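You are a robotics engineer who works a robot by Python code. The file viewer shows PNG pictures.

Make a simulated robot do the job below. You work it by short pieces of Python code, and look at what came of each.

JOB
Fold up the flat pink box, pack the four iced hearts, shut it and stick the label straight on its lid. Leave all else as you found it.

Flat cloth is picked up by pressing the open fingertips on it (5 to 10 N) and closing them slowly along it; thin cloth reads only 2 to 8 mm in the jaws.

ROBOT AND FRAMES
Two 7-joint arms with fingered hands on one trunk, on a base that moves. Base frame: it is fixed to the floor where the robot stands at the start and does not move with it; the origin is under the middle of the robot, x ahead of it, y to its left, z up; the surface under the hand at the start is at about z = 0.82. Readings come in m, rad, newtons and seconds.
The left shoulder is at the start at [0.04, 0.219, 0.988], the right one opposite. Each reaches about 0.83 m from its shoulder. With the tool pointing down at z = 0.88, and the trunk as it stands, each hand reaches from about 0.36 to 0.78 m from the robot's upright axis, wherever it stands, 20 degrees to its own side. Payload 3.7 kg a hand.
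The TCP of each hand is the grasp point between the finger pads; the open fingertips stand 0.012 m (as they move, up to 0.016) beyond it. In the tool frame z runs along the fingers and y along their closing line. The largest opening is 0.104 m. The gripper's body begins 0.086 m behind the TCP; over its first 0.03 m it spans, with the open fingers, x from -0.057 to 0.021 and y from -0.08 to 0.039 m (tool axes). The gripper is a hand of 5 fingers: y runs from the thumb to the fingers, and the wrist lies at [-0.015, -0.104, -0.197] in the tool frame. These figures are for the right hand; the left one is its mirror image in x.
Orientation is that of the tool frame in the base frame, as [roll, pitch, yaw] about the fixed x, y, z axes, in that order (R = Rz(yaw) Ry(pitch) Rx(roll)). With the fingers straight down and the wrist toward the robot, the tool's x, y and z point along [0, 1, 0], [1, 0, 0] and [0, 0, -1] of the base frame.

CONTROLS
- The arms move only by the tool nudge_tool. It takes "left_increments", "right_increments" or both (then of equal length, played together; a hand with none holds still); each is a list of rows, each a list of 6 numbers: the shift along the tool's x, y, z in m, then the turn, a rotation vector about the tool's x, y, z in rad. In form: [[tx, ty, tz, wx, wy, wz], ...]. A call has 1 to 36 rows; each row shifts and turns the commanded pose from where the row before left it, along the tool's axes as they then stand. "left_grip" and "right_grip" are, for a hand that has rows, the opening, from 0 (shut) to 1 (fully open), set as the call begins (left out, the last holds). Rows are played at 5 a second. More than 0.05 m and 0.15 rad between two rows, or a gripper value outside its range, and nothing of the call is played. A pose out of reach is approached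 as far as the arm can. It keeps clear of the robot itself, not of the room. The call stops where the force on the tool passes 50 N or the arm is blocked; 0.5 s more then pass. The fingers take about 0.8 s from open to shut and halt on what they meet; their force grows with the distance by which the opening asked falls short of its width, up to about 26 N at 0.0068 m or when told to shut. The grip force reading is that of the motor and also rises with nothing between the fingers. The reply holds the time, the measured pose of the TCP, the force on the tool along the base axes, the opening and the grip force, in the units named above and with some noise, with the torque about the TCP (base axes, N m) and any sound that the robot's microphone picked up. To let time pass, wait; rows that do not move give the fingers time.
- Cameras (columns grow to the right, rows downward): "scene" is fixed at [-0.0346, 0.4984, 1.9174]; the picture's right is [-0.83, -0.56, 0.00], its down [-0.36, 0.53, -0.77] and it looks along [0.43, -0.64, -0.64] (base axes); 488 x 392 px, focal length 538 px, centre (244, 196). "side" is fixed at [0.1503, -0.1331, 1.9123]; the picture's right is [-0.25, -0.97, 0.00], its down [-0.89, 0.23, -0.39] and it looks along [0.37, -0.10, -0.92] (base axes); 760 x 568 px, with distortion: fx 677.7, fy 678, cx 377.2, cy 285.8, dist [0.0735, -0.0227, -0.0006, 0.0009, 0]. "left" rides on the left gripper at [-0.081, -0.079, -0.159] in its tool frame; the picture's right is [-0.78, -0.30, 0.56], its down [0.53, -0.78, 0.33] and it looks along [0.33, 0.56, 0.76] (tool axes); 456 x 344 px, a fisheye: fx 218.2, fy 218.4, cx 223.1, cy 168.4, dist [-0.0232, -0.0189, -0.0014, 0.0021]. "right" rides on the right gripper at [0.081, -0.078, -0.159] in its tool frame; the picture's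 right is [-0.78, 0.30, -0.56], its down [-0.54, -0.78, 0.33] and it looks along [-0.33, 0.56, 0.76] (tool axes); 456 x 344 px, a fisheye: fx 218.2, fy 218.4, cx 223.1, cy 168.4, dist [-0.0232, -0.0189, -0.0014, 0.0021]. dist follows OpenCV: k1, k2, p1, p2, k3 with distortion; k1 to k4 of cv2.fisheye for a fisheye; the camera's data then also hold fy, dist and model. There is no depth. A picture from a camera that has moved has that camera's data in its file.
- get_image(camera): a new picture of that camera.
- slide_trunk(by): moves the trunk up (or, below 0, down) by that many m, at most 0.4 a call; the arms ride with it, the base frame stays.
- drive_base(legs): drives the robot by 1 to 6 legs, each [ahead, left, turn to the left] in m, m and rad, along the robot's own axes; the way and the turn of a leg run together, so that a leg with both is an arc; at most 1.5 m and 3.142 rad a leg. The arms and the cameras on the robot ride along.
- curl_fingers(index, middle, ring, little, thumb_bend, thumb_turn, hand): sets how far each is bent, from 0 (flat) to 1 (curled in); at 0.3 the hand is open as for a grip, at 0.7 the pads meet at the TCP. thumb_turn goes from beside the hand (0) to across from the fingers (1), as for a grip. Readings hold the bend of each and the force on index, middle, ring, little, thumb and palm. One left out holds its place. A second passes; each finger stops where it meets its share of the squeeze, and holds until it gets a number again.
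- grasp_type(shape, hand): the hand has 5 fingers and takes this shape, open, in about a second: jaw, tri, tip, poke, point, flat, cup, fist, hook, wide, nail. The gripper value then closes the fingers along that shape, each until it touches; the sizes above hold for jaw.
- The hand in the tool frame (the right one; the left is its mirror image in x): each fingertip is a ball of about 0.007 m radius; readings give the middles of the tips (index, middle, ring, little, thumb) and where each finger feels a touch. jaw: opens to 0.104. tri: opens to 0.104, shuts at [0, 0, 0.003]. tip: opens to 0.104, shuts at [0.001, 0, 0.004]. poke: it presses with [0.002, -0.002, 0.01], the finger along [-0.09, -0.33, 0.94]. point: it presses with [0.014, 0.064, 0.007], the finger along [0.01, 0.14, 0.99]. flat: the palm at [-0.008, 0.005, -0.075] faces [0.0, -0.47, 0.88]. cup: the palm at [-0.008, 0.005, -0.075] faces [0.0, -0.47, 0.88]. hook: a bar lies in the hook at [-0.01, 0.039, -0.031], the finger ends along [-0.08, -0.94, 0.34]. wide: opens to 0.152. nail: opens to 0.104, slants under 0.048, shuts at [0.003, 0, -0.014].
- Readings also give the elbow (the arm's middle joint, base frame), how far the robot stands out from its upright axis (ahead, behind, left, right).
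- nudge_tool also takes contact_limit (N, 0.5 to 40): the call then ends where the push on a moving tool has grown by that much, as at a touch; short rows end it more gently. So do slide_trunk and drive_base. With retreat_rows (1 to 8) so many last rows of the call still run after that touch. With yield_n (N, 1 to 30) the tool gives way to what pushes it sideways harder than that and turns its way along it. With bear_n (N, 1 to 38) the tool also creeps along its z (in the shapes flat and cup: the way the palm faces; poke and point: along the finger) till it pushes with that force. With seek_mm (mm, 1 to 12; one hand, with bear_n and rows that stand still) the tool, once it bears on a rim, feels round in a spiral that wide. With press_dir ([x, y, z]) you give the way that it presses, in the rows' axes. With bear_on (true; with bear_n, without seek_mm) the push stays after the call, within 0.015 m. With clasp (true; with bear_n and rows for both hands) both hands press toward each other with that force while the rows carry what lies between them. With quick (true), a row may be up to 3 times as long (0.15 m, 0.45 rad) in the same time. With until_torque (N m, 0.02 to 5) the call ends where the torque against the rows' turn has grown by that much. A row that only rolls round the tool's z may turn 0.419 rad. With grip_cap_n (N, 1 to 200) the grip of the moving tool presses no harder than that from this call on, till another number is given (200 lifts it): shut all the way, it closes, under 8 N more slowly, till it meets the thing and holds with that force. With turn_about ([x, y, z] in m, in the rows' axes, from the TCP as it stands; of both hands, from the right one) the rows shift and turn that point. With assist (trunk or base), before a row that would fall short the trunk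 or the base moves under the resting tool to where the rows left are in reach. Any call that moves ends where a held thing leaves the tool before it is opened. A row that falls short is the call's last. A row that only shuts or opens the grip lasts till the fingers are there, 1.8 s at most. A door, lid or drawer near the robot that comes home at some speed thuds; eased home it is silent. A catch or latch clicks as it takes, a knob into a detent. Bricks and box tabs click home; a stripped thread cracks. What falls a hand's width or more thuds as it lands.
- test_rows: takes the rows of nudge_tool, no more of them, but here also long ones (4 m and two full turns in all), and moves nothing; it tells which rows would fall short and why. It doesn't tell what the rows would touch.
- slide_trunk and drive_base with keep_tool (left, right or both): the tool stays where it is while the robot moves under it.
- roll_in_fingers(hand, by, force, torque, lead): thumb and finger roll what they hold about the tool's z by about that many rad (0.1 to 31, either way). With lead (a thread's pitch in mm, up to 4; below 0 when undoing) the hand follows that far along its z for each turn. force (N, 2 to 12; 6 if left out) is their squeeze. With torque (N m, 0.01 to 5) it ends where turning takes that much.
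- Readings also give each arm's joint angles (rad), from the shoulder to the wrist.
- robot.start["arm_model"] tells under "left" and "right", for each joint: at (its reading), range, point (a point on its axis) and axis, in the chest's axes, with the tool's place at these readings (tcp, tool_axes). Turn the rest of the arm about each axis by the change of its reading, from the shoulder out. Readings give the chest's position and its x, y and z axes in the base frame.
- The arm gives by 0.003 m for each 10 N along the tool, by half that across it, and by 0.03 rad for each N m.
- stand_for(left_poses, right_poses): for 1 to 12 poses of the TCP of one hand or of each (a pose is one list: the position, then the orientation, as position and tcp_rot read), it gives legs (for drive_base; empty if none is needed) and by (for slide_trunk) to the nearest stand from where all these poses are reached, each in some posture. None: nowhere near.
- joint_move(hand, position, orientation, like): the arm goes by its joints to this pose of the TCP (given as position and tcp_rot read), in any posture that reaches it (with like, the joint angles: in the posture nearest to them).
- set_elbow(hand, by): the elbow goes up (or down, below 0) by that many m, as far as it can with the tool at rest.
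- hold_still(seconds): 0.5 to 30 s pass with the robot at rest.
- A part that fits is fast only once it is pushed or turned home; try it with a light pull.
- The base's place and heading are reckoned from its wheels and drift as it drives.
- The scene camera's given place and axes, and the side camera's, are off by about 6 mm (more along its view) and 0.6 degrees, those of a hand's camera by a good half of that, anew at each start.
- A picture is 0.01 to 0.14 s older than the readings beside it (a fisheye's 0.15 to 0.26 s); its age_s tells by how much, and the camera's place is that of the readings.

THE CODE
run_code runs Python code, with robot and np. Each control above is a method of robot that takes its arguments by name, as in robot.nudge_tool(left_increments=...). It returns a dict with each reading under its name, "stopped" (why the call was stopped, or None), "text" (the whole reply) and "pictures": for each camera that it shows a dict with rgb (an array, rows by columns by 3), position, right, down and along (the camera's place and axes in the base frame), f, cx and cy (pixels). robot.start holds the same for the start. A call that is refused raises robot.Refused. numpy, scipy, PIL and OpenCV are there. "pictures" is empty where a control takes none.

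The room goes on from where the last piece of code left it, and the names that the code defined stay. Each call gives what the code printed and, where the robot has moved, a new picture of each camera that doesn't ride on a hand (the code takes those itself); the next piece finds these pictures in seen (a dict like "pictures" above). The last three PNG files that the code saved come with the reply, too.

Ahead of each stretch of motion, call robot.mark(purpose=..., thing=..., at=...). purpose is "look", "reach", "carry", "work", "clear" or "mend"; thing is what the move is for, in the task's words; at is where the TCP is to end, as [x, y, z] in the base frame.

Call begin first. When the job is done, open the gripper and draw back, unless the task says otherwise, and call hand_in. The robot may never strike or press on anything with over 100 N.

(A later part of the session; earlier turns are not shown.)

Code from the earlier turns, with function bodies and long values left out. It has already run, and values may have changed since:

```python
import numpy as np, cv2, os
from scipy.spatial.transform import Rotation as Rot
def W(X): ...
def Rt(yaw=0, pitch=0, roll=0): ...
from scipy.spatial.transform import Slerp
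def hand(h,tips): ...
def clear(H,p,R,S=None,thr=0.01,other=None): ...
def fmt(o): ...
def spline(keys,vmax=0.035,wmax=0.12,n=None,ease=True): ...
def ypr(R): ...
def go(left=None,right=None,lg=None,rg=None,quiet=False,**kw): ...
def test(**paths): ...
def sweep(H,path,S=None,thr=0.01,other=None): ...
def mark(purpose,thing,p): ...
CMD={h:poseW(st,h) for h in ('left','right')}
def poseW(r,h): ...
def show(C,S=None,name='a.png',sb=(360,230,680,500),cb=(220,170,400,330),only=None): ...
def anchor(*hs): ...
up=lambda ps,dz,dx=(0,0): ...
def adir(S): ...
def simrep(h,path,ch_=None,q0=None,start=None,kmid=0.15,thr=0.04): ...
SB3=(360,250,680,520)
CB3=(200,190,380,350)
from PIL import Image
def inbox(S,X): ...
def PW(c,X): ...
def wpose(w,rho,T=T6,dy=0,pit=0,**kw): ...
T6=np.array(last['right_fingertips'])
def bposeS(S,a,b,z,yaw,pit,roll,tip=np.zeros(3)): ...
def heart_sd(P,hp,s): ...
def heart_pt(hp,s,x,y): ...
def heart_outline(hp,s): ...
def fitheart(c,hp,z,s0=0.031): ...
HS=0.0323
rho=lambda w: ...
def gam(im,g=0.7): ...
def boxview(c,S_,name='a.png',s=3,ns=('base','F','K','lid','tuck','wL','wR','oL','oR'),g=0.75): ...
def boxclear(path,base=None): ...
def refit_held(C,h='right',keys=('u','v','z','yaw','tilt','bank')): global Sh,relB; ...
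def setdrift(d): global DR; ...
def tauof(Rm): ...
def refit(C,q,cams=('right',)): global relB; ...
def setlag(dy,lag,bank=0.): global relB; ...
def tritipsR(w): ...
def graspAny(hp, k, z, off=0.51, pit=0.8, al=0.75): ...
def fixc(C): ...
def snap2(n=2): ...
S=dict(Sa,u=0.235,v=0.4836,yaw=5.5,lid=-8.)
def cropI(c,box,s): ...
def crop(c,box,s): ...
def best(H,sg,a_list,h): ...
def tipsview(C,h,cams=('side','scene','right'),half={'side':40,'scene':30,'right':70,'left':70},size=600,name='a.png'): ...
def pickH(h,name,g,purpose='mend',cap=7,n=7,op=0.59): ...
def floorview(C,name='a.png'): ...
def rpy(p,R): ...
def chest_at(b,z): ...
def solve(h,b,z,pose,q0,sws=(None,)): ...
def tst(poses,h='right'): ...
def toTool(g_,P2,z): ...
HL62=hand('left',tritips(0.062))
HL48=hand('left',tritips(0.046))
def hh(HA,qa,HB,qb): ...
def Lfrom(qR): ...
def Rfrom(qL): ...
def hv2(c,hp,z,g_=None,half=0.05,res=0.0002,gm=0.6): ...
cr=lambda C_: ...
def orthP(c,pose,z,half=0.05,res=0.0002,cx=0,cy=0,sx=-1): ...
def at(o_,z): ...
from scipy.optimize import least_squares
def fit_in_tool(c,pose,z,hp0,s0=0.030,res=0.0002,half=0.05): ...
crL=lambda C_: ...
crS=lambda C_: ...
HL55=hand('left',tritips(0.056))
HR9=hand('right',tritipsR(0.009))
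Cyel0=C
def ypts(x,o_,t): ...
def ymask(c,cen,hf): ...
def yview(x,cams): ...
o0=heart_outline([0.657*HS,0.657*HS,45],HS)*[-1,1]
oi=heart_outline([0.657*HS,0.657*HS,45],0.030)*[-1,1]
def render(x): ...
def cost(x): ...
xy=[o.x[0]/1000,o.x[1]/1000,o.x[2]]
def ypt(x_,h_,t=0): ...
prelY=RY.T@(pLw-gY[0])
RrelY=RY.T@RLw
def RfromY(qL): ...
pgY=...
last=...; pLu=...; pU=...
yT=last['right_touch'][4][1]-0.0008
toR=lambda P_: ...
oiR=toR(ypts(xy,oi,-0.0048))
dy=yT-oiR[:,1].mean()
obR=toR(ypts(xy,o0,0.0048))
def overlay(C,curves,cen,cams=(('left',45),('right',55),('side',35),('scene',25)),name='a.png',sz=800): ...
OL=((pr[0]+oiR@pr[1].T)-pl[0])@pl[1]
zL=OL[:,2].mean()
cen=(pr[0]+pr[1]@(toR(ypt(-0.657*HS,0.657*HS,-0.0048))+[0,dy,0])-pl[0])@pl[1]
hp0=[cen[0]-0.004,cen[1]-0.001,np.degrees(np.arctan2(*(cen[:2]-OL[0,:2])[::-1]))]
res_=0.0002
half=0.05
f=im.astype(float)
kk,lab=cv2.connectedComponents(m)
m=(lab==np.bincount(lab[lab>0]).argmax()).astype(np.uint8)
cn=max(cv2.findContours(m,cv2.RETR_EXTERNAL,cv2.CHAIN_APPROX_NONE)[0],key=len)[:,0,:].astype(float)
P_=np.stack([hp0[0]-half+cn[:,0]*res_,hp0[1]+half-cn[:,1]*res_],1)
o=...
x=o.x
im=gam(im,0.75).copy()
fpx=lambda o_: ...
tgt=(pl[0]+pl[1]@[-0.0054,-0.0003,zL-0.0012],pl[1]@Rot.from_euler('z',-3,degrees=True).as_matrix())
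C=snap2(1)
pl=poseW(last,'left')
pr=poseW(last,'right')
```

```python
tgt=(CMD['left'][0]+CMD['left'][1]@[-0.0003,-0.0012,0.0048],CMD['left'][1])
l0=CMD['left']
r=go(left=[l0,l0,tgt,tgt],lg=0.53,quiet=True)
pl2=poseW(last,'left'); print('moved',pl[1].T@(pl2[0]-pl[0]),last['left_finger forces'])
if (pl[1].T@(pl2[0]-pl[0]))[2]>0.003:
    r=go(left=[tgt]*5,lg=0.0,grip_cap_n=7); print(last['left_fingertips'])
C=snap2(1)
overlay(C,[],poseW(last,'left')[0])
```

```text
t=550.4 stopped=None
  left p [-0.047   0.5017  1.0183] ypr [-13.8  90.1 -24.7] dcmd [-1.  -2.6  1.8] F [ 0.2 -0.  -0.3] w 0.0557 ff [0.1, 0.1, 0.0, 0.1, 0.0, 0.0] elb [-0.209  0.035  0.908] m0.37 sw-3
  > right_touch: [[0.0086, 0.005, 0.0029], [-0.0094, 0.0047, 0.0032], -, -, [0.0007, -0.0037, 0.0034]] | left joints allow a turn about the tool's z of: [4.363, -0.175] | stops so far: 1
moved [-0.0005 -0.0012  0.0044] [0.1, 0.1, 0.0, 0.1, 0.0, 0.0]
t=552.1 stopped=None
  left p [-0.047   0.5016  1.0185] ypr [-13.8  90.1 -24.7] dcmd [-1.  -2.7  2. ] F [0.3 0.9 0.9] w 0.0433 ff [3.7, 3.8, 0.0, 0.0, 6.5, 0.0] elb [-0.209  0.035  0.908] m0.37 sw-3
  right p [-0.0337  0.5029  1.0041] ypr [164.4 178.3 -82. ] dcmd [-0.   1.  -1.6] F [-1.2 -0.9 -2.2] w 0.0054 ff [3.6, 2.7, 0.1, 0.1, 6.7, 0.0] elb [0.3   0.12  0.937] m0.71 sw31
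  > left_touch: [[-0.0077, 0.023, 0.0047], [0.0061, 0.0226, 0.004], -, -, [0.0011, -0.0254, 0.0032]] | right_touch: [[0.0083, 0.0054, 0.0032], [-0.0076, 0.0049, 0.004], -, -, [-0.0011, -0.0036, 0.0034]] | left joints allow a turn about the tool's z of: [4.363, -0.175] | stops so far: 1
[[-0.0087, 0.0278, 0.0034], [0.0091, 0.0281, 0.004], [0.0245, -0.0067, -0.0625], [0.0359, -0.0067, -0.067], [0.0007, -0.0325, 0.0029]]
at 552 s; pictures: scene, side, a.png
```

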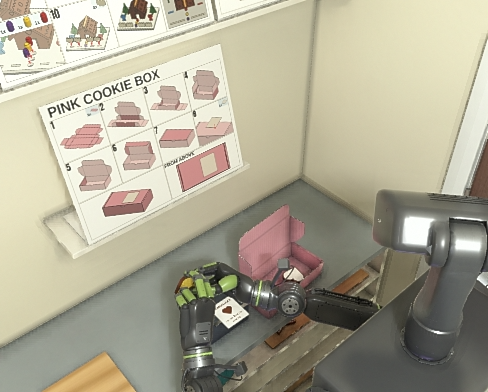

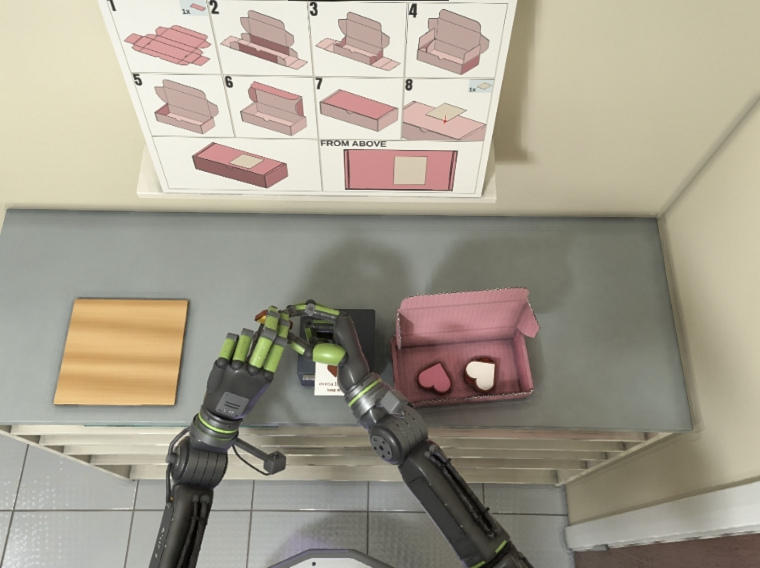

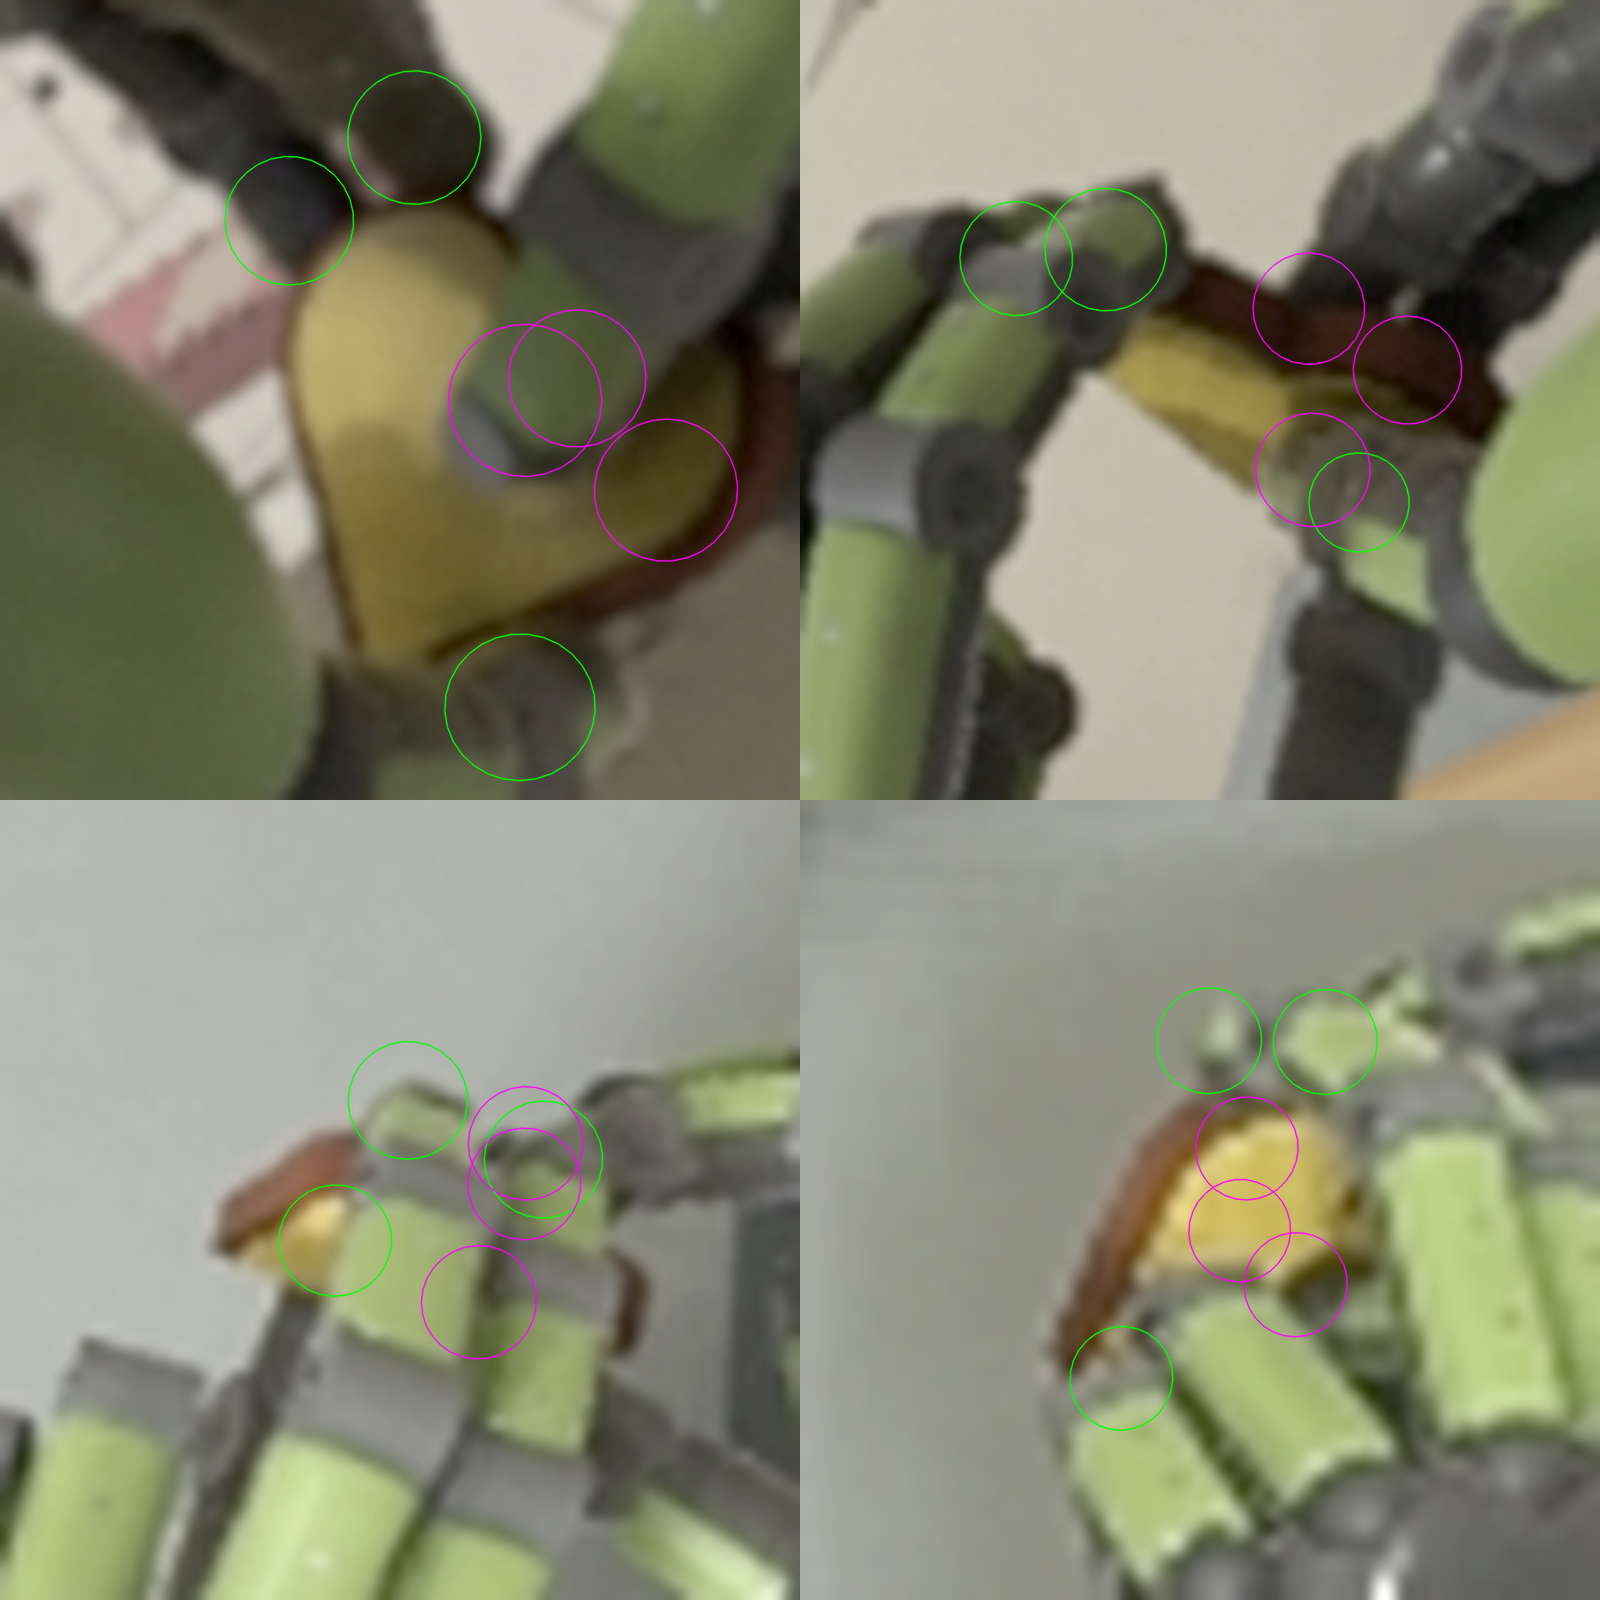

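```python
print(np.round(T6,4))
xp,e=fitheart(Cyel0['side'],[0.19,0.467,-105],0.832); print('pink',xp,inbox(S,[xp[0],xp[1],0.83]),e)
ob=inbox(S,np.c_[heart_outline(xp[:3],HS),np.full(30,0.83)]); print(ob.min(0),ob.max(0))
for k in range(4):
    g_=graspAny(xp[:3],k,0.835); print(k,inbox(S,g_[0]).round(4),(ypr(g_[1])[0]-S['yaw']).round(1))
HRt=hand('right',tritipsR(0.06)); Tt=tritipsR(0.06)
press=bposeS(S,-0.040,-0.008,0.0144,-67,0.7,-6)
for w in (75,100,125,150,170,181):
    q_=wpose(w,rho(w),T=Tt,r=0.029,h=0.052); S_=dict(S,wR=w)
    print(w,q_[0].round(3),fmt(clear(HRt,*q_,S_,thr=0.015)),'| hands',hh(HRt,q_,HL55,press))
```

```text
[[ 0.0064  0.0372  0.0041]
 [-0.0114  0.0375  0.0037]
 [-0.0268  0.0386  0.0018]
 [-0.0421  0.0402 -0.0126]
 [ 0.0001 -0.0385  0.0025]]
pink [   0.1971    0.4664 -106.7986    0.0299] [-0.0391 -0.0099  0.0094] 0.3279921697140163
[-0.0674 -0.0343  0.0094] [-0.014   0.0178  0.0094]
0 [-0.0437 -0.0067  0.0144] 112.7
1 [-0.0335 -0.0109  0.0144] -157.3
2 [-0.0437 -0.0067  0.0144] -67.3
3 [-0.0335 -0.0109  0.0144] 22.7
75 [0.342 0.56  0.927] wR/thumb:0 | hands (np.float64(100.5), 'thumb', 'middle1')
100 [0.33  0.554 0.927] wR/thumb:0 | hands (np.float64(90.1), 'thumb', 'middle1')
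125 [0.317 0.555 0.927] wR/thumb:0 | hands (np.float64(79.5), 'thumb', 'middle1')
150 [0.306 0.561 0.926] lid/thumb:14 wR/thumb:0 | hands (np.float64(71.3), 'thumb', 'middle1')
170 [0.299 0.568 0.925] lid/thumb:5 lid/thumb1:14 wR/thumb:0 wR/thumb1:14 | hands (np.float64(68.2), 'thumb', 'middle1')
181 [0.296 0.574 0.924] lid/thumb:-0 lid/thumb1:9 wR/thumb:0 wR/thumb1:9 | hands (np.float64(68.2), 'thumb', 'middle1')
at 552 s; pictures: none, as the robot has not moved
```

```python
anchor('left','right')
r0=CMD['right']; l0=CMD['left']
w0=wpose(75,rho(75),T=Tt,r=0.029,h=0.052); preW=(w0[0]+0.035*adir(S)+[0,0,0.005],w0[1])
slR=Slerp([0,1],Rot.from_matrix([r0[1],preW[1]])); print(np.degrees(Rot.from_matrix(r0[1].T@preW[1]).magnitude()))
kR=[r0,(r0[0]-0.05*r0[1][:,2],r0[1],0.02),(np.array([0.14,0.42,1.0]),slR(0.25).as_matrix()),(np.array([0.32,0.41,0.97]),slR(0.75).as_matrix()),(np.array([0.39,0.47,0.945]),slR(0.97).as_matrix()),preW]
pR=spline(kR,vmax=0.04,wmax=0.14); n=len(pR); print(n)
HR30=hand('right',tritipsR(0.03))
sweep(HRt,pR[3:],S,thr=0.035); oR=simrep('right',pR,thr=0.08); print(oR[-1][3].round(3))
place4=bposeS(S,-0.040,-0.008,0.0144+0.0100,-67,0.7,-6); slL=Slerp([0,1],Rot.from_matrix([l0[1],place4[1]]))
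kP=[l0,(np.array([0.03,0.46,1.0]),slL(0.4).as_matrix()),(np.array([0.125,0.43,0.95]),slL(0.88).as_matrix()),up(place4,0.06,(0,-0.012))]
pP=[l0]*4+spline(kP,n=n-4); sweep(HL48,pP,S,thr=0.03); oL=simrep('left',pP,thr=0.08)
print([hh(HR30 if i<4 else HRt,a,HL48,b)[0] for i,(a,b) in enumerate(zip(pR,pP))])
print(max(np.degrees(Rot.from_matrix(a[1].T@b[1]).magnitude()) for a,b in zip(pP,pP[1:])))
test(left=pP,right=pR)
```

```text
53.439626782950896
17
clear(14 rows): frame/wrist:-6@9 lid/middle:29@1 lid/middle1:29@1 tuck/middle:26@1 tuck/middle1:26@1 wL/little1:17@0 wL/middle:25@1 wL/middle1:21@1 wL/palm:9@0 wL/ring1:15@1 wR/index:31@10 wR/thumb:34@13 wallR/flange:24@10 wallR/wrist:-17@10
right margin 0.32@14 links: disp:73@0 label:58@0 wallR:-10@13 frame:-16@13 | end elbow [0.452 0.207 1.133] q [ 1.09  0.9  -1.25  0.68 -0.64  1.06  2.64]
[0.542 0.474 1.053]
clear(18 rows): wL/little:22@16 wL/little1:23@16 wL/middle:29@14 wL/ring:23@15 wL/ring1:23@15
left margin 0.19@17 links: counter:77@3 | end elbow [-0.14   0.256  1.028] q [ 0.83 -0.21 -0.97  1.26  0.5  -1.22 -0.03]
[np.float64(20.2), np.float64(31.1), np.float64(43.3), np.float64(63.7), np.float64(87.9), np.float64(104.8), np.float64(120.6), np.float64(138.0), np.float64(157.7), np.float64(177.4), np.float64(195.3), np.float64(210.2), np.float64(228.8), np.float64(231.1), np.float64(215.5), np.float64(184.0), np.float64(144.2)]
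7.935951681752765
Traceback (most recent call last):
  File "code359", line 15, in <module>
    test(left=pP,right=pR)
    ~~~~^^^^^^^^^^^^^^^^^^
Refused: give rows for one hand, or as many for the one as for the other
at 552 s; pictures: none, as the robot has not moved
```

```python
rho2=lambda w: np.interp(w,[75,110,150,181],[30,40,50,56])
for w in (75,90,110,130,150,170,181):
    q_=wpose(w,rho2(w),T=Tt,r=0.029,h=0.052); S_=dict(S,wR=w)
    print(w,q_[0].round(3),fmt(clear(HRt,*q_,S_,thr=0.02)),fmt({k:v for k,v in clear(HRt,*q_,None,thr=0.07).items() if 'wall' in str(k)}))
w0=wpose(75,rho2(75),T=Tt,r=0.029,h=0.052); preW=(w0[0]+0.017*adir(S)+[0,0,0.003],w0[1])
slR=Slerp([0,1],Rot.from_matrix([r0[1],preW[1]]))
kR=[r0,(r0[0]-0.05*r0[1][:,2],r0[1],0.02),(np.array([0.11,0.395,1.01]),slR(0.25).as_matrix()),(np.array([0.28,0.39,0.985]),slR(0.8).as_matrix()),(np.array([0.365,0.46,0.95]),slR(1).as_matrix()),preW]
pR=spline(kR,vmax=0.04,wmax=0.14); n=len(pR); print(n)
sweep(HRt,pR[3:],S,thr=0.035); oR=simrep('right',pR,thr=0.08); print(oR[-1][3].round(3))
pP=[l0]*4+spline(kP,n=n-4); 
while len(pR)<len(pP): pR.append(pR[-1])
while len(pP)<len(pR): pP.append(pP[-1])
print([hh(HR30 if i<4 else HRt,a,HL48,b)[0] for i,(a,b) in enumerate(zip(pR,pP))])
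test(left=pP,right=pR)
```

```text
75 [0.341 0.56  0.927] wR/thumb:0 wR/thumb1:15 
90 [0.335 0.556 0.927] wR/thumb:0 
110 [0.325 0.554 0.927] wR/thumb:0 wallR/wrist:69
130 [0.315 0.556 0.927] lid/thumb:20 wR/thumb:0 wallR/wrist:67
150 [0.306 0.561 0.926] lid/thumb:14 wR/thumb:0 wallR/wrist:66
170 [0.299 0.568 0.925] lid/thumb:5 lid/thumb1:14 tuck/thumb1:19 wR/thumb:0 wR/thumb1:14 wallR/wrist:65
181 [0.296 0.574 0.924] lid/thumb:-0 lid/thumb1:9 tuck/thumb1:16 wR/thumb:0 wR/thumb1:9 wallR/wrist:64
19
clear(16 rows): lid/index:20@13 lid/index1:32@13 lid/middle:34@13 lid/thumb:34@15 tuck/index:32@13 wL/little1:26@0 wL/middle1:32@0 wL/palm:17@0 wL/ring1:25@1 wR/index:5@12 wR/index1:27@12 wR/middle:19@12 wR/middle1:33@11 wR/thumb:15@14 wR/thumb1:33@15
right margin -0.17@11 links: disp:73@0 label:59@0 wallR:15@12 frame:26@15 | end elbow [0.476 0.18  1.153] q [ 1.11  1.02 -1.28  1.11 -1.09  0.78  2.96]
[0.479 0.468 1.093]
[np.float64(20.3), np.float64(31.2), np.float64(41.1), np.float64(55.2), np.float64(70.4), np.float64(79.5), np.float64(88.5), np.float64(97.5), np.float64(109.3), np.float64(122.7), np.float64(136.8), np.float64(150.0), np.float64(162.6), np.float64(179.2), np.float64(188.9), np.float64(177.1), np.float64(157.4), np.float64(123.2), np.float64(106.6)]
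test: every row is in reach
left fingertips at the last pose, as now bent (base frame): [[0.393, -0.334, 0.9], [0.411, -0.33, 0.902], [0.411, -0.293, 0.968], [0.421, -0.29, 0.975], [0.387, -0.274, 0.901]]
right fingertips at the last pose, as now bent (base frame): [[0.464, -0.479, 0.933], [0.462, -0.492, 0.925], [0.441, -0.539, 0.976], [0.437, -0.551, 0.974], [0.444, -0.483, 0.929]]
at 552 s; pictures: scene, side
```

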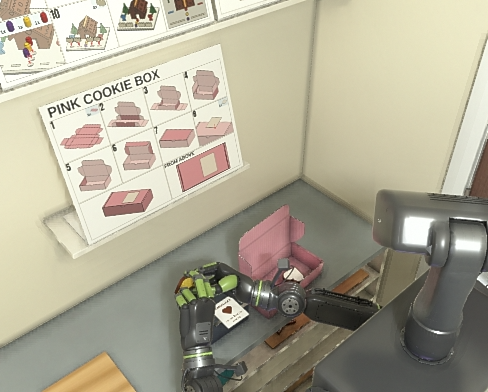

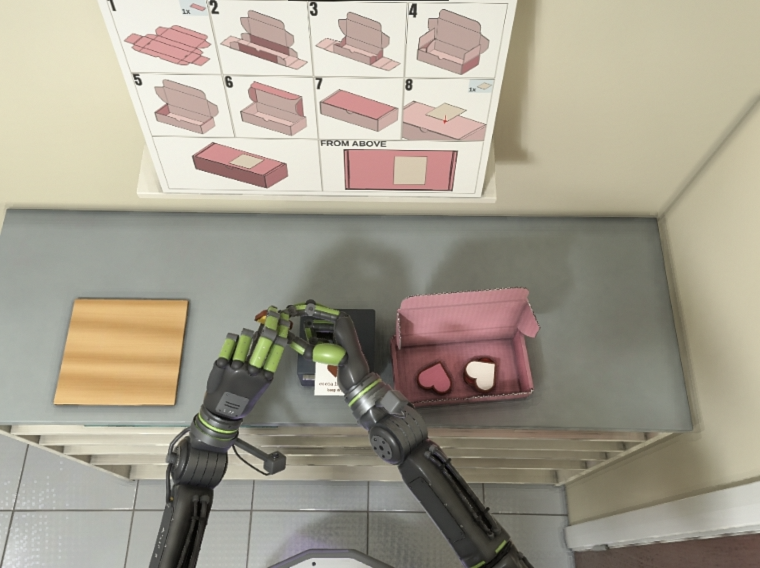

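```python
print(last['right_joint angles'])
for mid1,mid2 in [(Rt(35,45,-40),Rt(20,15,-25)),(Rt(45,50,-30),Rt(25,15,-15)),(Rt(55,55,-20),Rt(30,15,-10))]:
    e1=(r0[0]-0.05*r0[1][:,2],Slerp([0,1],Rot.from_matrix([r0[1],mid1]))(0.15).as_matrix(),0.02)
    print(np.degrees(Rot.from_matrix(r0[1].T@mid1).magnitude()).round(0),end=' ')
    kR=[r0,e1,(np.array([0.09,0.40,1.0]),mid1),(np.array([0.27,0.39,0.965]),mid2),(np.array([0.378,0.46,0.945]),Rt(8,2,-24)),preW]
    pR=spline(kR,vmax=0.04,wmax=0.14); oR=simrep('right',pR,thr=0.05); print(len(pR),[x[0][4:].round(1).tolist() for x in oR[::3]])
print(r0[1].round(2))
```

```text
[0.293, 0.309, -0.661, 1.681, 0.869, -0.038, 1.206]
56.0 right margin 0.25@11 links: wallR:16@15 frame:30@18 | end elbow [0.417 0.185 1.048] q [ 0.68  0.7  -0.18  1.11  1.28 -1.24 -0.13]
23 [[1.0, -0.0, 1.1], [1.0, 0.0, 1.1], [0.9, -0.1, 0.9], [0.7, -0.3, 0.8], [0.9, -0.3, 0.8], [1.7, -0.3, 0.1], [1.7, -0.8, -0.0], [1.4, -1.2, -0.1]]
65.0 right margin 0.28@13 links: wallR:16@17 frame:31@19 | end elbow [0.417 0.185 1.048] q [ 0.68  0.7  -0.18  1.11  1.28 -1.24 -0.13]
24 [[1.0, -0.0, 1.1], [1.0, 0.1, 1.1], [0.8, 0.1, 1.0], [0.7, 0.0, 0.8], [0.7, -0.2, 0.7], [1.2, -0.3, 0.4], [1.8, -0.6, -0.0], [1.5, -1.1, -0.0]]
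75.0 right margin 0.31@16 links: wallR:16@19 frame:31@22 | end elbow [0.417 0.185 1.048] q [ 0.68  0.7  -0.18  1.11  1.28 -1.25 -0.13]
27 [[1.0, 0.0, 1.1], [0.9, 0.2, 1.2], [0.7, 0.3, 1.1], [0.5, 0.3, 1.0], [0.4, 0.2, 0.8], [0.6, -0.0, 0.8], [1.4, -0.3, 0.1], [1.8, -0.6, -0.0], [1.5, -1.1, -0.0]]
[[ 0.13  0.24 -0.96]
 [-0.04  0.97  0.24]
 [ 0.99  0.    0.14]]
at 552 s; pictures: none, as the robot has not moved
```

```python
mid1,mid2=Rt(35,45,-40),Rt(16,12,-25)
e1=(r0[0]-0.05*r0[1][:,2],Slerp([0,1],Rot.from_matrix([r0[1],mid1]))(0.15).as_matrix(),0.02)
kR=[r0,e1,(np.array([0.09,0.39,1.005]),mid1),(np.array([0.325,0.40,0.96]),mid2)]
pR=spline(kR,vmax=0.04,wmax=0.14); pP=[l0]*4+spline(kP,n=max(14,len(pR)-4))
while len(pR)<len(pP): pR.append(pR[-1])
sweep(HRt,pR[3:],S,thr=0.035); oR=simrep('right',pR,thr=0.05)
d_=[hh(HR30 if i<4 else HRt,a,HL48,b)[0] for i,(a,b) in enumerate(zip(pR,pP))]; print(d_)
cl=min(min([9]+list(clear(HR30,*q_,S,thr=0.05).values())) for q_ in pR); print(cl)
if cl>0.015 and min(d_)>15 and oR[-1][0][5]<0:
    mark('carry','yellow iced heart',place4[0])
    r=go(right=[r0,r0],rg=0.28,quiet=True); print(last['left_finger forces'],last['left_gripper_width'])
    if min(last['left_finger forces'][:2])>1.5 and max(last['right_finger forces'])<0.5:
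        r=go(left=pP,right=pR)
    print(last['right_joint angles'],last['left_joint angles'])
C=snap2(2)
Image.fromarray(boxview(C['left'],S,None)).save('b.png')
show(C,S,'a.png',SB3,CB3)
```

```text
clear(15 rows): lid/palm:33@0 wL/little1:15@1 wL/palm:11@1 wL/ring1:28@1
right margin 0.22@11 links: wallR:15@17 | end elbow [0.531 0.031 1.226] q [ 0.31  1.59 -0.74  1.96  2.1  -0.31 -0.24]
[np.float64(21.9), np.float64(30.8), np.float64(38.9), np.float64(46.5), np.float64(47.4), np.float64(34.0), np.float64(22.9), np.float64(15.0), np.float64(10.9), np.float64(6.3), np.float64(2.0), np.float64(1.4), np.float64(5.8), np.float64(15.3), np.float64(28.0), np.float64(42.2), np.float64(56.7), np.float64(64.3)]
0.010880056760103837
at 552 s; pictures: b.png, a.png
```

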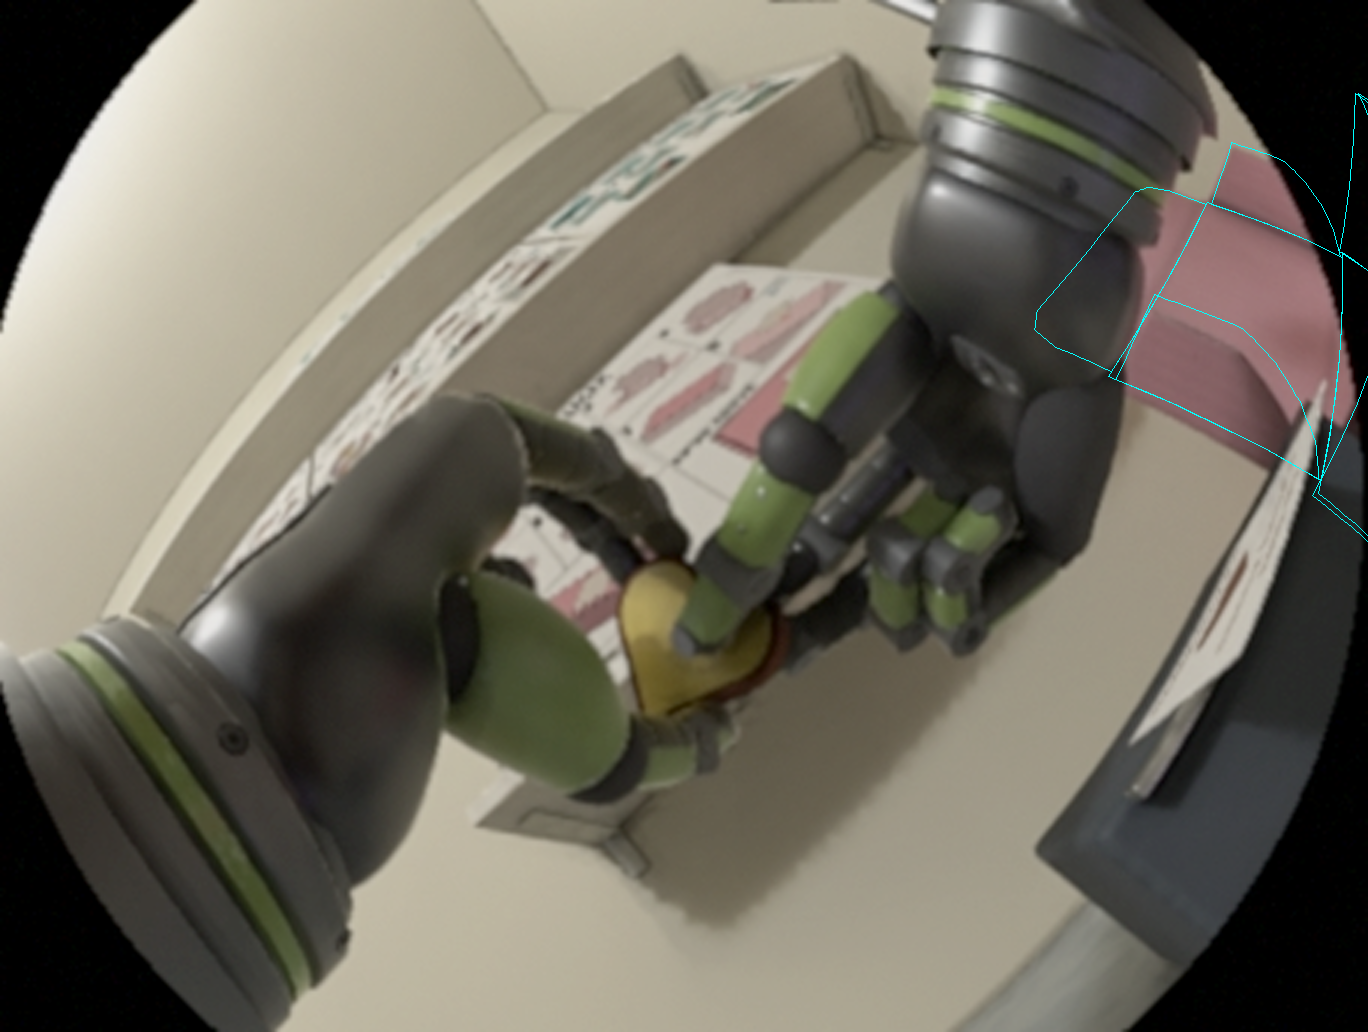

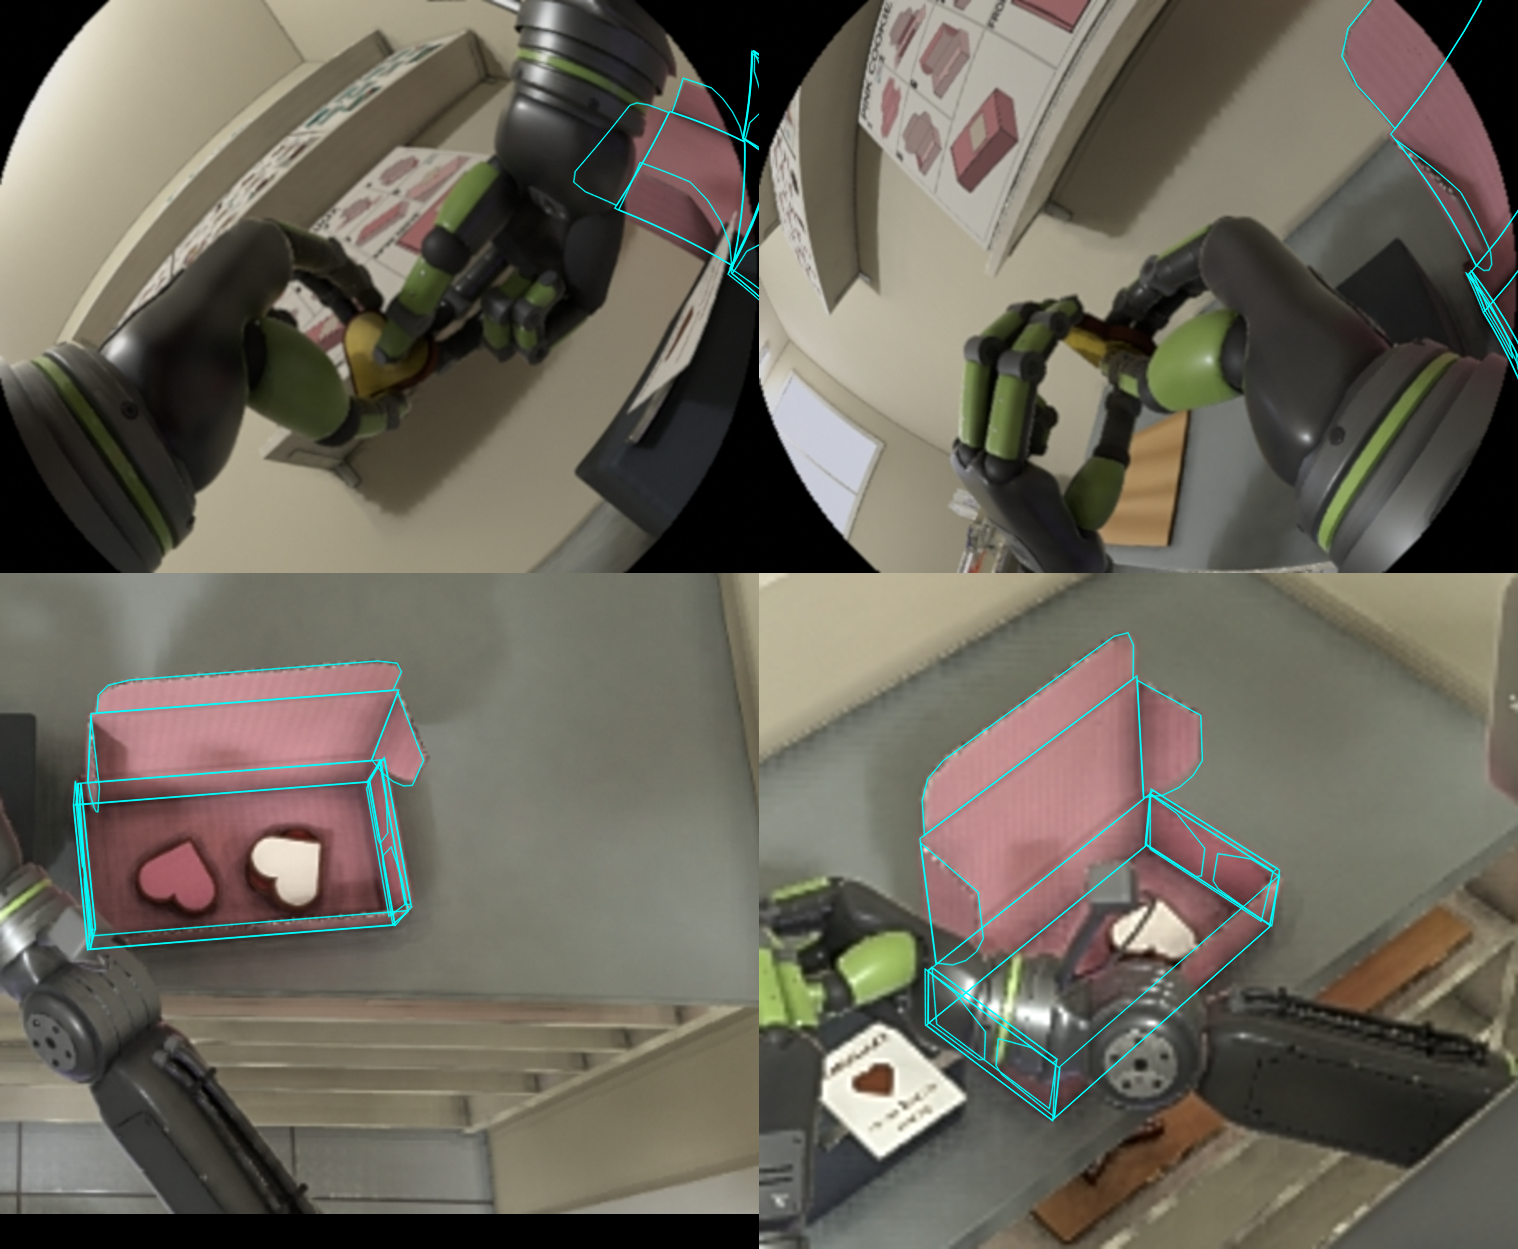

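```python
e1=(r0[0]-0.042*r0[1][:,2]+[0,-0.004,0],r0[1],0.015)
mid0=Slerp([0,1],Rot.from_matrix([r0[1],mid1]))(0.45).as_matrix()
kR=[r0,e1,(np.array([0.05,0.425,1.005]),mid0),(np.array([0.15,0.39,0.985]),mid1),(np.array([0.30,0.40,0.945]),Rt(20,14,-24)),(np.array([0.378,0.45,0.935]),Rt(9,3,-22))]
pR=spline(kR,vmax=0.045,wmax=0.14); pP=[l0]*8+spline(kP,n=max(14,len(pR)-8))
while len(pR)<len(pP): pR.append(pR[-1])
sweep(HR30,pR,S,thr=0.035); oR=simrep('right',pR,thr=0.05); print([round(float(x[1][0]),2) for x in oR])
d_=[float(hh(HR30,a,HL48,b)[0]) for i,(a,b) in enumerate(zip(pR,pP))]; print(d_)
cl=min(min([9]+list(clear(HR30,*q_,S,thr=0.05).values())) for q_ in pR); print(cl,len(pR))
ok=cl>0.015 and min(d_)>15 and oR[-1][0][5]<0
if ok:
    mark('carry','yellow iced heart',place4[0])
    r=go(right=[r0,r0],rg=0.28,quiet=True); print(last['left_finger forces'],last['left_gripper_width'])
    if min(last['left_finger forces'][:2])>1.5 and max(last['right_finger forces'])<0.5:
        r=go(left=pP,right=pR)
    print(last['right_joint angles'],last['left_joint angles'])
    C=snap2(2)
    Image.fromarray(boxview(C['left'],S,None)).save('b.png')
    show(C,S,'a.png',SB3,CB3)
```

```text
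clear(22 rows): wL/little1:30@5 wL/palm:24@5 wL/ring1:35@5 wR/index:30@19 wR/index1:30@19 wR/middle:28@19 wR/middle1:28@19
right margin -0.49@20 links: wallR:17@15 frame:40@21 | end elbow [0.494 0.141 1.312] q [ 2.3   1.08 -3.05  1.65  0.26  0.3   1.94]
[0.31, 0.32, 0.34, 0.35, 0.36, 0.37, 0.38, 0.39, 0.41, 0.44, 0.46, 0.48, 0.49, 0.51, 0.52, 0.53, 0.53, 0.53, 0.52, 0.5, 0.49, 0.49]
[19.3, 27.8, 31.6, 37.1, 42.7, 50.4, 59.7, 70.4, 77.5, 80.0, 84.4, 89.2, 93.3, 99.3, 107.9, 117.6, 127.5, 136.4, 143.3, 145.4, 125.3, 107.1]
0.02402542836059845 22
at 552 s; pictures: none, as the robot has not moved
```

```python
best=None
for m1_,m2_,m3_ in [(Rt(35,28,-22),Rt(25,3,-10),Rt(12,0,-18)),(Rt(45,30,-15),Rt(35,3,-5),Rt(15,0,-15)),(Rt(25,30,-30),Rt(15,0,-12),Rt(8,0,-18)),(Rt(15,30,-40),Rt(10,0,-15),Rt(8,0,-18))]:
    mid0=Slerp([0,1],Rot.from_matrix([r0[1],m1_]))(0.4).as_matrix()
    kR=[r0,e1,(np.array([0.045,0.43,1.0]),mid0),(np.array([0.14,0.40,0.965]),m1_),(np.array([0.29,0.41,0.925]),m2_),(np.array([0.378,0.455,0.925]),m3_)]
    pR=spline(kR,vmax=0.045,wmax=0.145); oR=simrep('right',pR,thr=0.05)
    cl=min(min([9]+list(clear(HR30,*q_,S,thr=0.05).values())) for q_ in pR)
    print(len(pR),round(cl,3),[round(float(x[1][2]),2) for x in oR[::2]],[round(float(x[0][5]),1) for x in oR[::2]])
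```

```text
right margin 0.33@16 links: wallR:30@21 frame:42@24 | end elbow [0.5   0.076 1.103] q [ 0.32  1.14 -0.32  1.61  1.51 -0.98 -0.05]
25 0.017 [0.94, 0.95, 0.96, 0.97, 0.99, 1.01, 1.04, 1.07, 1.1, 1.13, 1.14, 1.14, 1.1] [-0.0, 0.0, 0.1, -0.0, -0.2, -0.3, -0.3, -0.3, -0.4, -0.5, -0.7, -0.9, -1.0]
right margin 0.38@17 links: wallR:29@19 frame:45@26 | end elbow [0.498 0.079 1.099] q [ 0.33  1.12 -0.31  1.62  1.47 -1.02 -0.09]
27 0.015 [0.94, 0.95, 0.96, 0.98, 1.01, 1.05, 1.09, 1.13, 1.16, 1.19, 1.15, 1.14, 1.12, 1.1] [-0.0, 0.0, 0.1, 0.0, -0.0, -0.1, -0.0, -0.0, -0.1, -0.2, -0.6, -0.8, -0.9, -1.0]
right margin 0.27@14 links: wallR:32@20 frame:43@22 | end elbow [0.505 0.071 1.112] q [ 0.31  1.18 -0.35  1.65  1.47 -0.92  0.07]
23 0.017 [0.94, 0.95, 0.96, 0.96, 0.97, 0.99, 1.02, 1.05, 1.11, 1.13, 1.14, 1.11] [-0.0, 0.0, 0.0, -0.2, -0.4, -0.4, -0.4, -0.5, -0.6, -0.8, -0.9, -0.9]
right margin 0.23@13 links: wallR:31@20 frame:43@22 | end elbow [0.505 0.071 1.111] q [ 0.3   1.18 -0.34  1.65  1.47 -0.92  0.07]
23 0.017 [0.94, 0.95, 0.96, 0.94, 0.95, 0.96, 0.98, 1.02, 1.08, 1.12, 1.14, 1.11] [-0.0, 0.0, 0.0, -0.3, -0.5, -0.5, -0.5, -0.6, -0.8, -0.9, -0.8, -0.9]
at 552 s; pictures: none, as the robot has not moved
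```

```python
m1_,m2_,m3_=Rt(25,30,-30),Rt(15,0,-12),Rt(8,0,-18)
mid0=Slerp([0,1],Rot.from_matrix([r0[1],m1_]))(0.4).as_matrix()
kR=[r0,e1,(np.array([0.045,0.428,1.008]),mid0),(np.array([0.14,0.397,0.975]),m1_),(np.array([0.29,0.41,0.93]),m2_),(np.array([0.378,0.455,0.925]),m3_)]
pR=spline(kR,vmax=0.045,wmax=0.145); pP=[l0]*8+spline(kP,n=max(14,len(pR)-8))
while len(pR)<len(pP): pR.append(pR[-1])
sweep(HR30,pR,S,thr=0.03); oR=simrep('right',pR,thr=0.05)
d_=[float(hh(HR30,a,HL48,b)[0]) for a,b in zip(pR,pP)]; print(min(d_))
cl=min(min([9]+list(clear(HR30,*q_,S,thr=0.05).values())) for q_ in pR); print(cl,len(pR))
if cl>0.018 and min(d_)>15 and oR[-1][0][5]<0:
    mark('carry','yellow iced heart',place4[0])
    r=go(right=[r0,r0],rg=0.28,quiet=True); print(last['left_finger forces'],last['left_gripper_width'])
    if min(last['left_finger forces'][:2])>1.5 and max(last['right_finger forces'])<0.5:
        r=go(left=pP,right=pR)
    print(last['right_joint angles'],last['left_joint angles'])
    C=snap2(2)
    Image.fromarray(boxview(C['left'],S,None)).save('b.png')
    show(C,S,'a.png',SB3,CB3)
```

```text
clear(23 rows): wL/palm:25@5 wR/index:17@21 wR/index1:17@21 wR/middle:20@21 wR/middle1:20@21
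right margin 0.24@13 links: wallR:32@20 frame:43@22 | end elbow [0.505 0.071 1.112] q [ 0.31  1.18 -0.35  1.65  1.47 -0.92  0.07]
19.5
0.016571608109610836 23
at 552 s; pictures: none, as the robot has not moved
```

```python
mark('carry','yellow iced heart',place4[0])
r=go(right=[r0,r0],rg=0.28,quiet=True); print(last['left_finger forces'],last['left_gripper_width'])
if min(last['left_finger forces'][:2])>1.5 and max(last['right_finger forces'])<0.5:
    r=go(left=pP,right=pR)
print(last['right_joint angles'],last['left_joint angles'])
C=snap2(2)
Image.fromarray(boxview(C['left'],S,None)).save('b.png')
show(C,S,'a.png',SB3,CB3)
```

```text
t=554.6 stopped=None
  right p [-0.0353  0.5029  1.0059] ypr [164.4 178.3 -81.9] dcmd [-1.9 -0.1  1.5] F [-0.2  0.3  0.7] w 0.0296 ff [0.1, 0.1, 0.0, 0.0, 0.0, 0.0] elb [0.301 0.121 0.938] m0.70 sw30
  > left_touch: [[-0.0068, 0.0231, 0.0039], [0.0064, 0.0246, 0.0037], -, -, [-0.0004, -0.026, 0.0031]] | right joints allow a turn about the tool's z of: [2.967, -5.061] | stops so far: 1
[3.4, 3.5, 0.1, 0.0, 7.1, 0.0] 0.0432
t=559.8 stopped=None
  left p [0.1976 0.4561 0.9061] ypr [-61.6   0.5  -6.1] dcmd [ 1.7 -0.1  1.1] F [ 0.4 -0.1  0.5] w 0.0428 ff [3.4, 3.4, 0.1, 0.0, 6.5, 0.1] elb [-0.169  0.284  1.064] m0.29 sw53
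  right p [0.3774 0.4544 0.9275] ypr [  7.8  -0.2 -17.9] dcmd [-0.6 -0.6  2.5] F [-0.3 -0.1  0.3] w 0.0296 ff [0.0, 0.1, 0.1, 0.1, 0.0, 0.1] elb [0.517 0.08  1.148] m0.84 sw85
  > left_touch: [[-0.0076, 0.0224, 0.0048], [0.0056, 0.0238, 0.0037], -, -, [-0.0018, -0.0258, 0.0031]] | left joints allow a turn about the tool's z of: [1.047, -0.873] | right joints allow a turn about the tool's z of: [3.316, -1.745] | stops so far: 1
[0.496, 1.293, -0.644, 1.676, 1.555, -0.798, 0.117] [1.005, -0.11, -1.22, 1.279, 0.7, -1.114, 0.154]
at 560 s; pictures: scene, side, b.png, a.png
```

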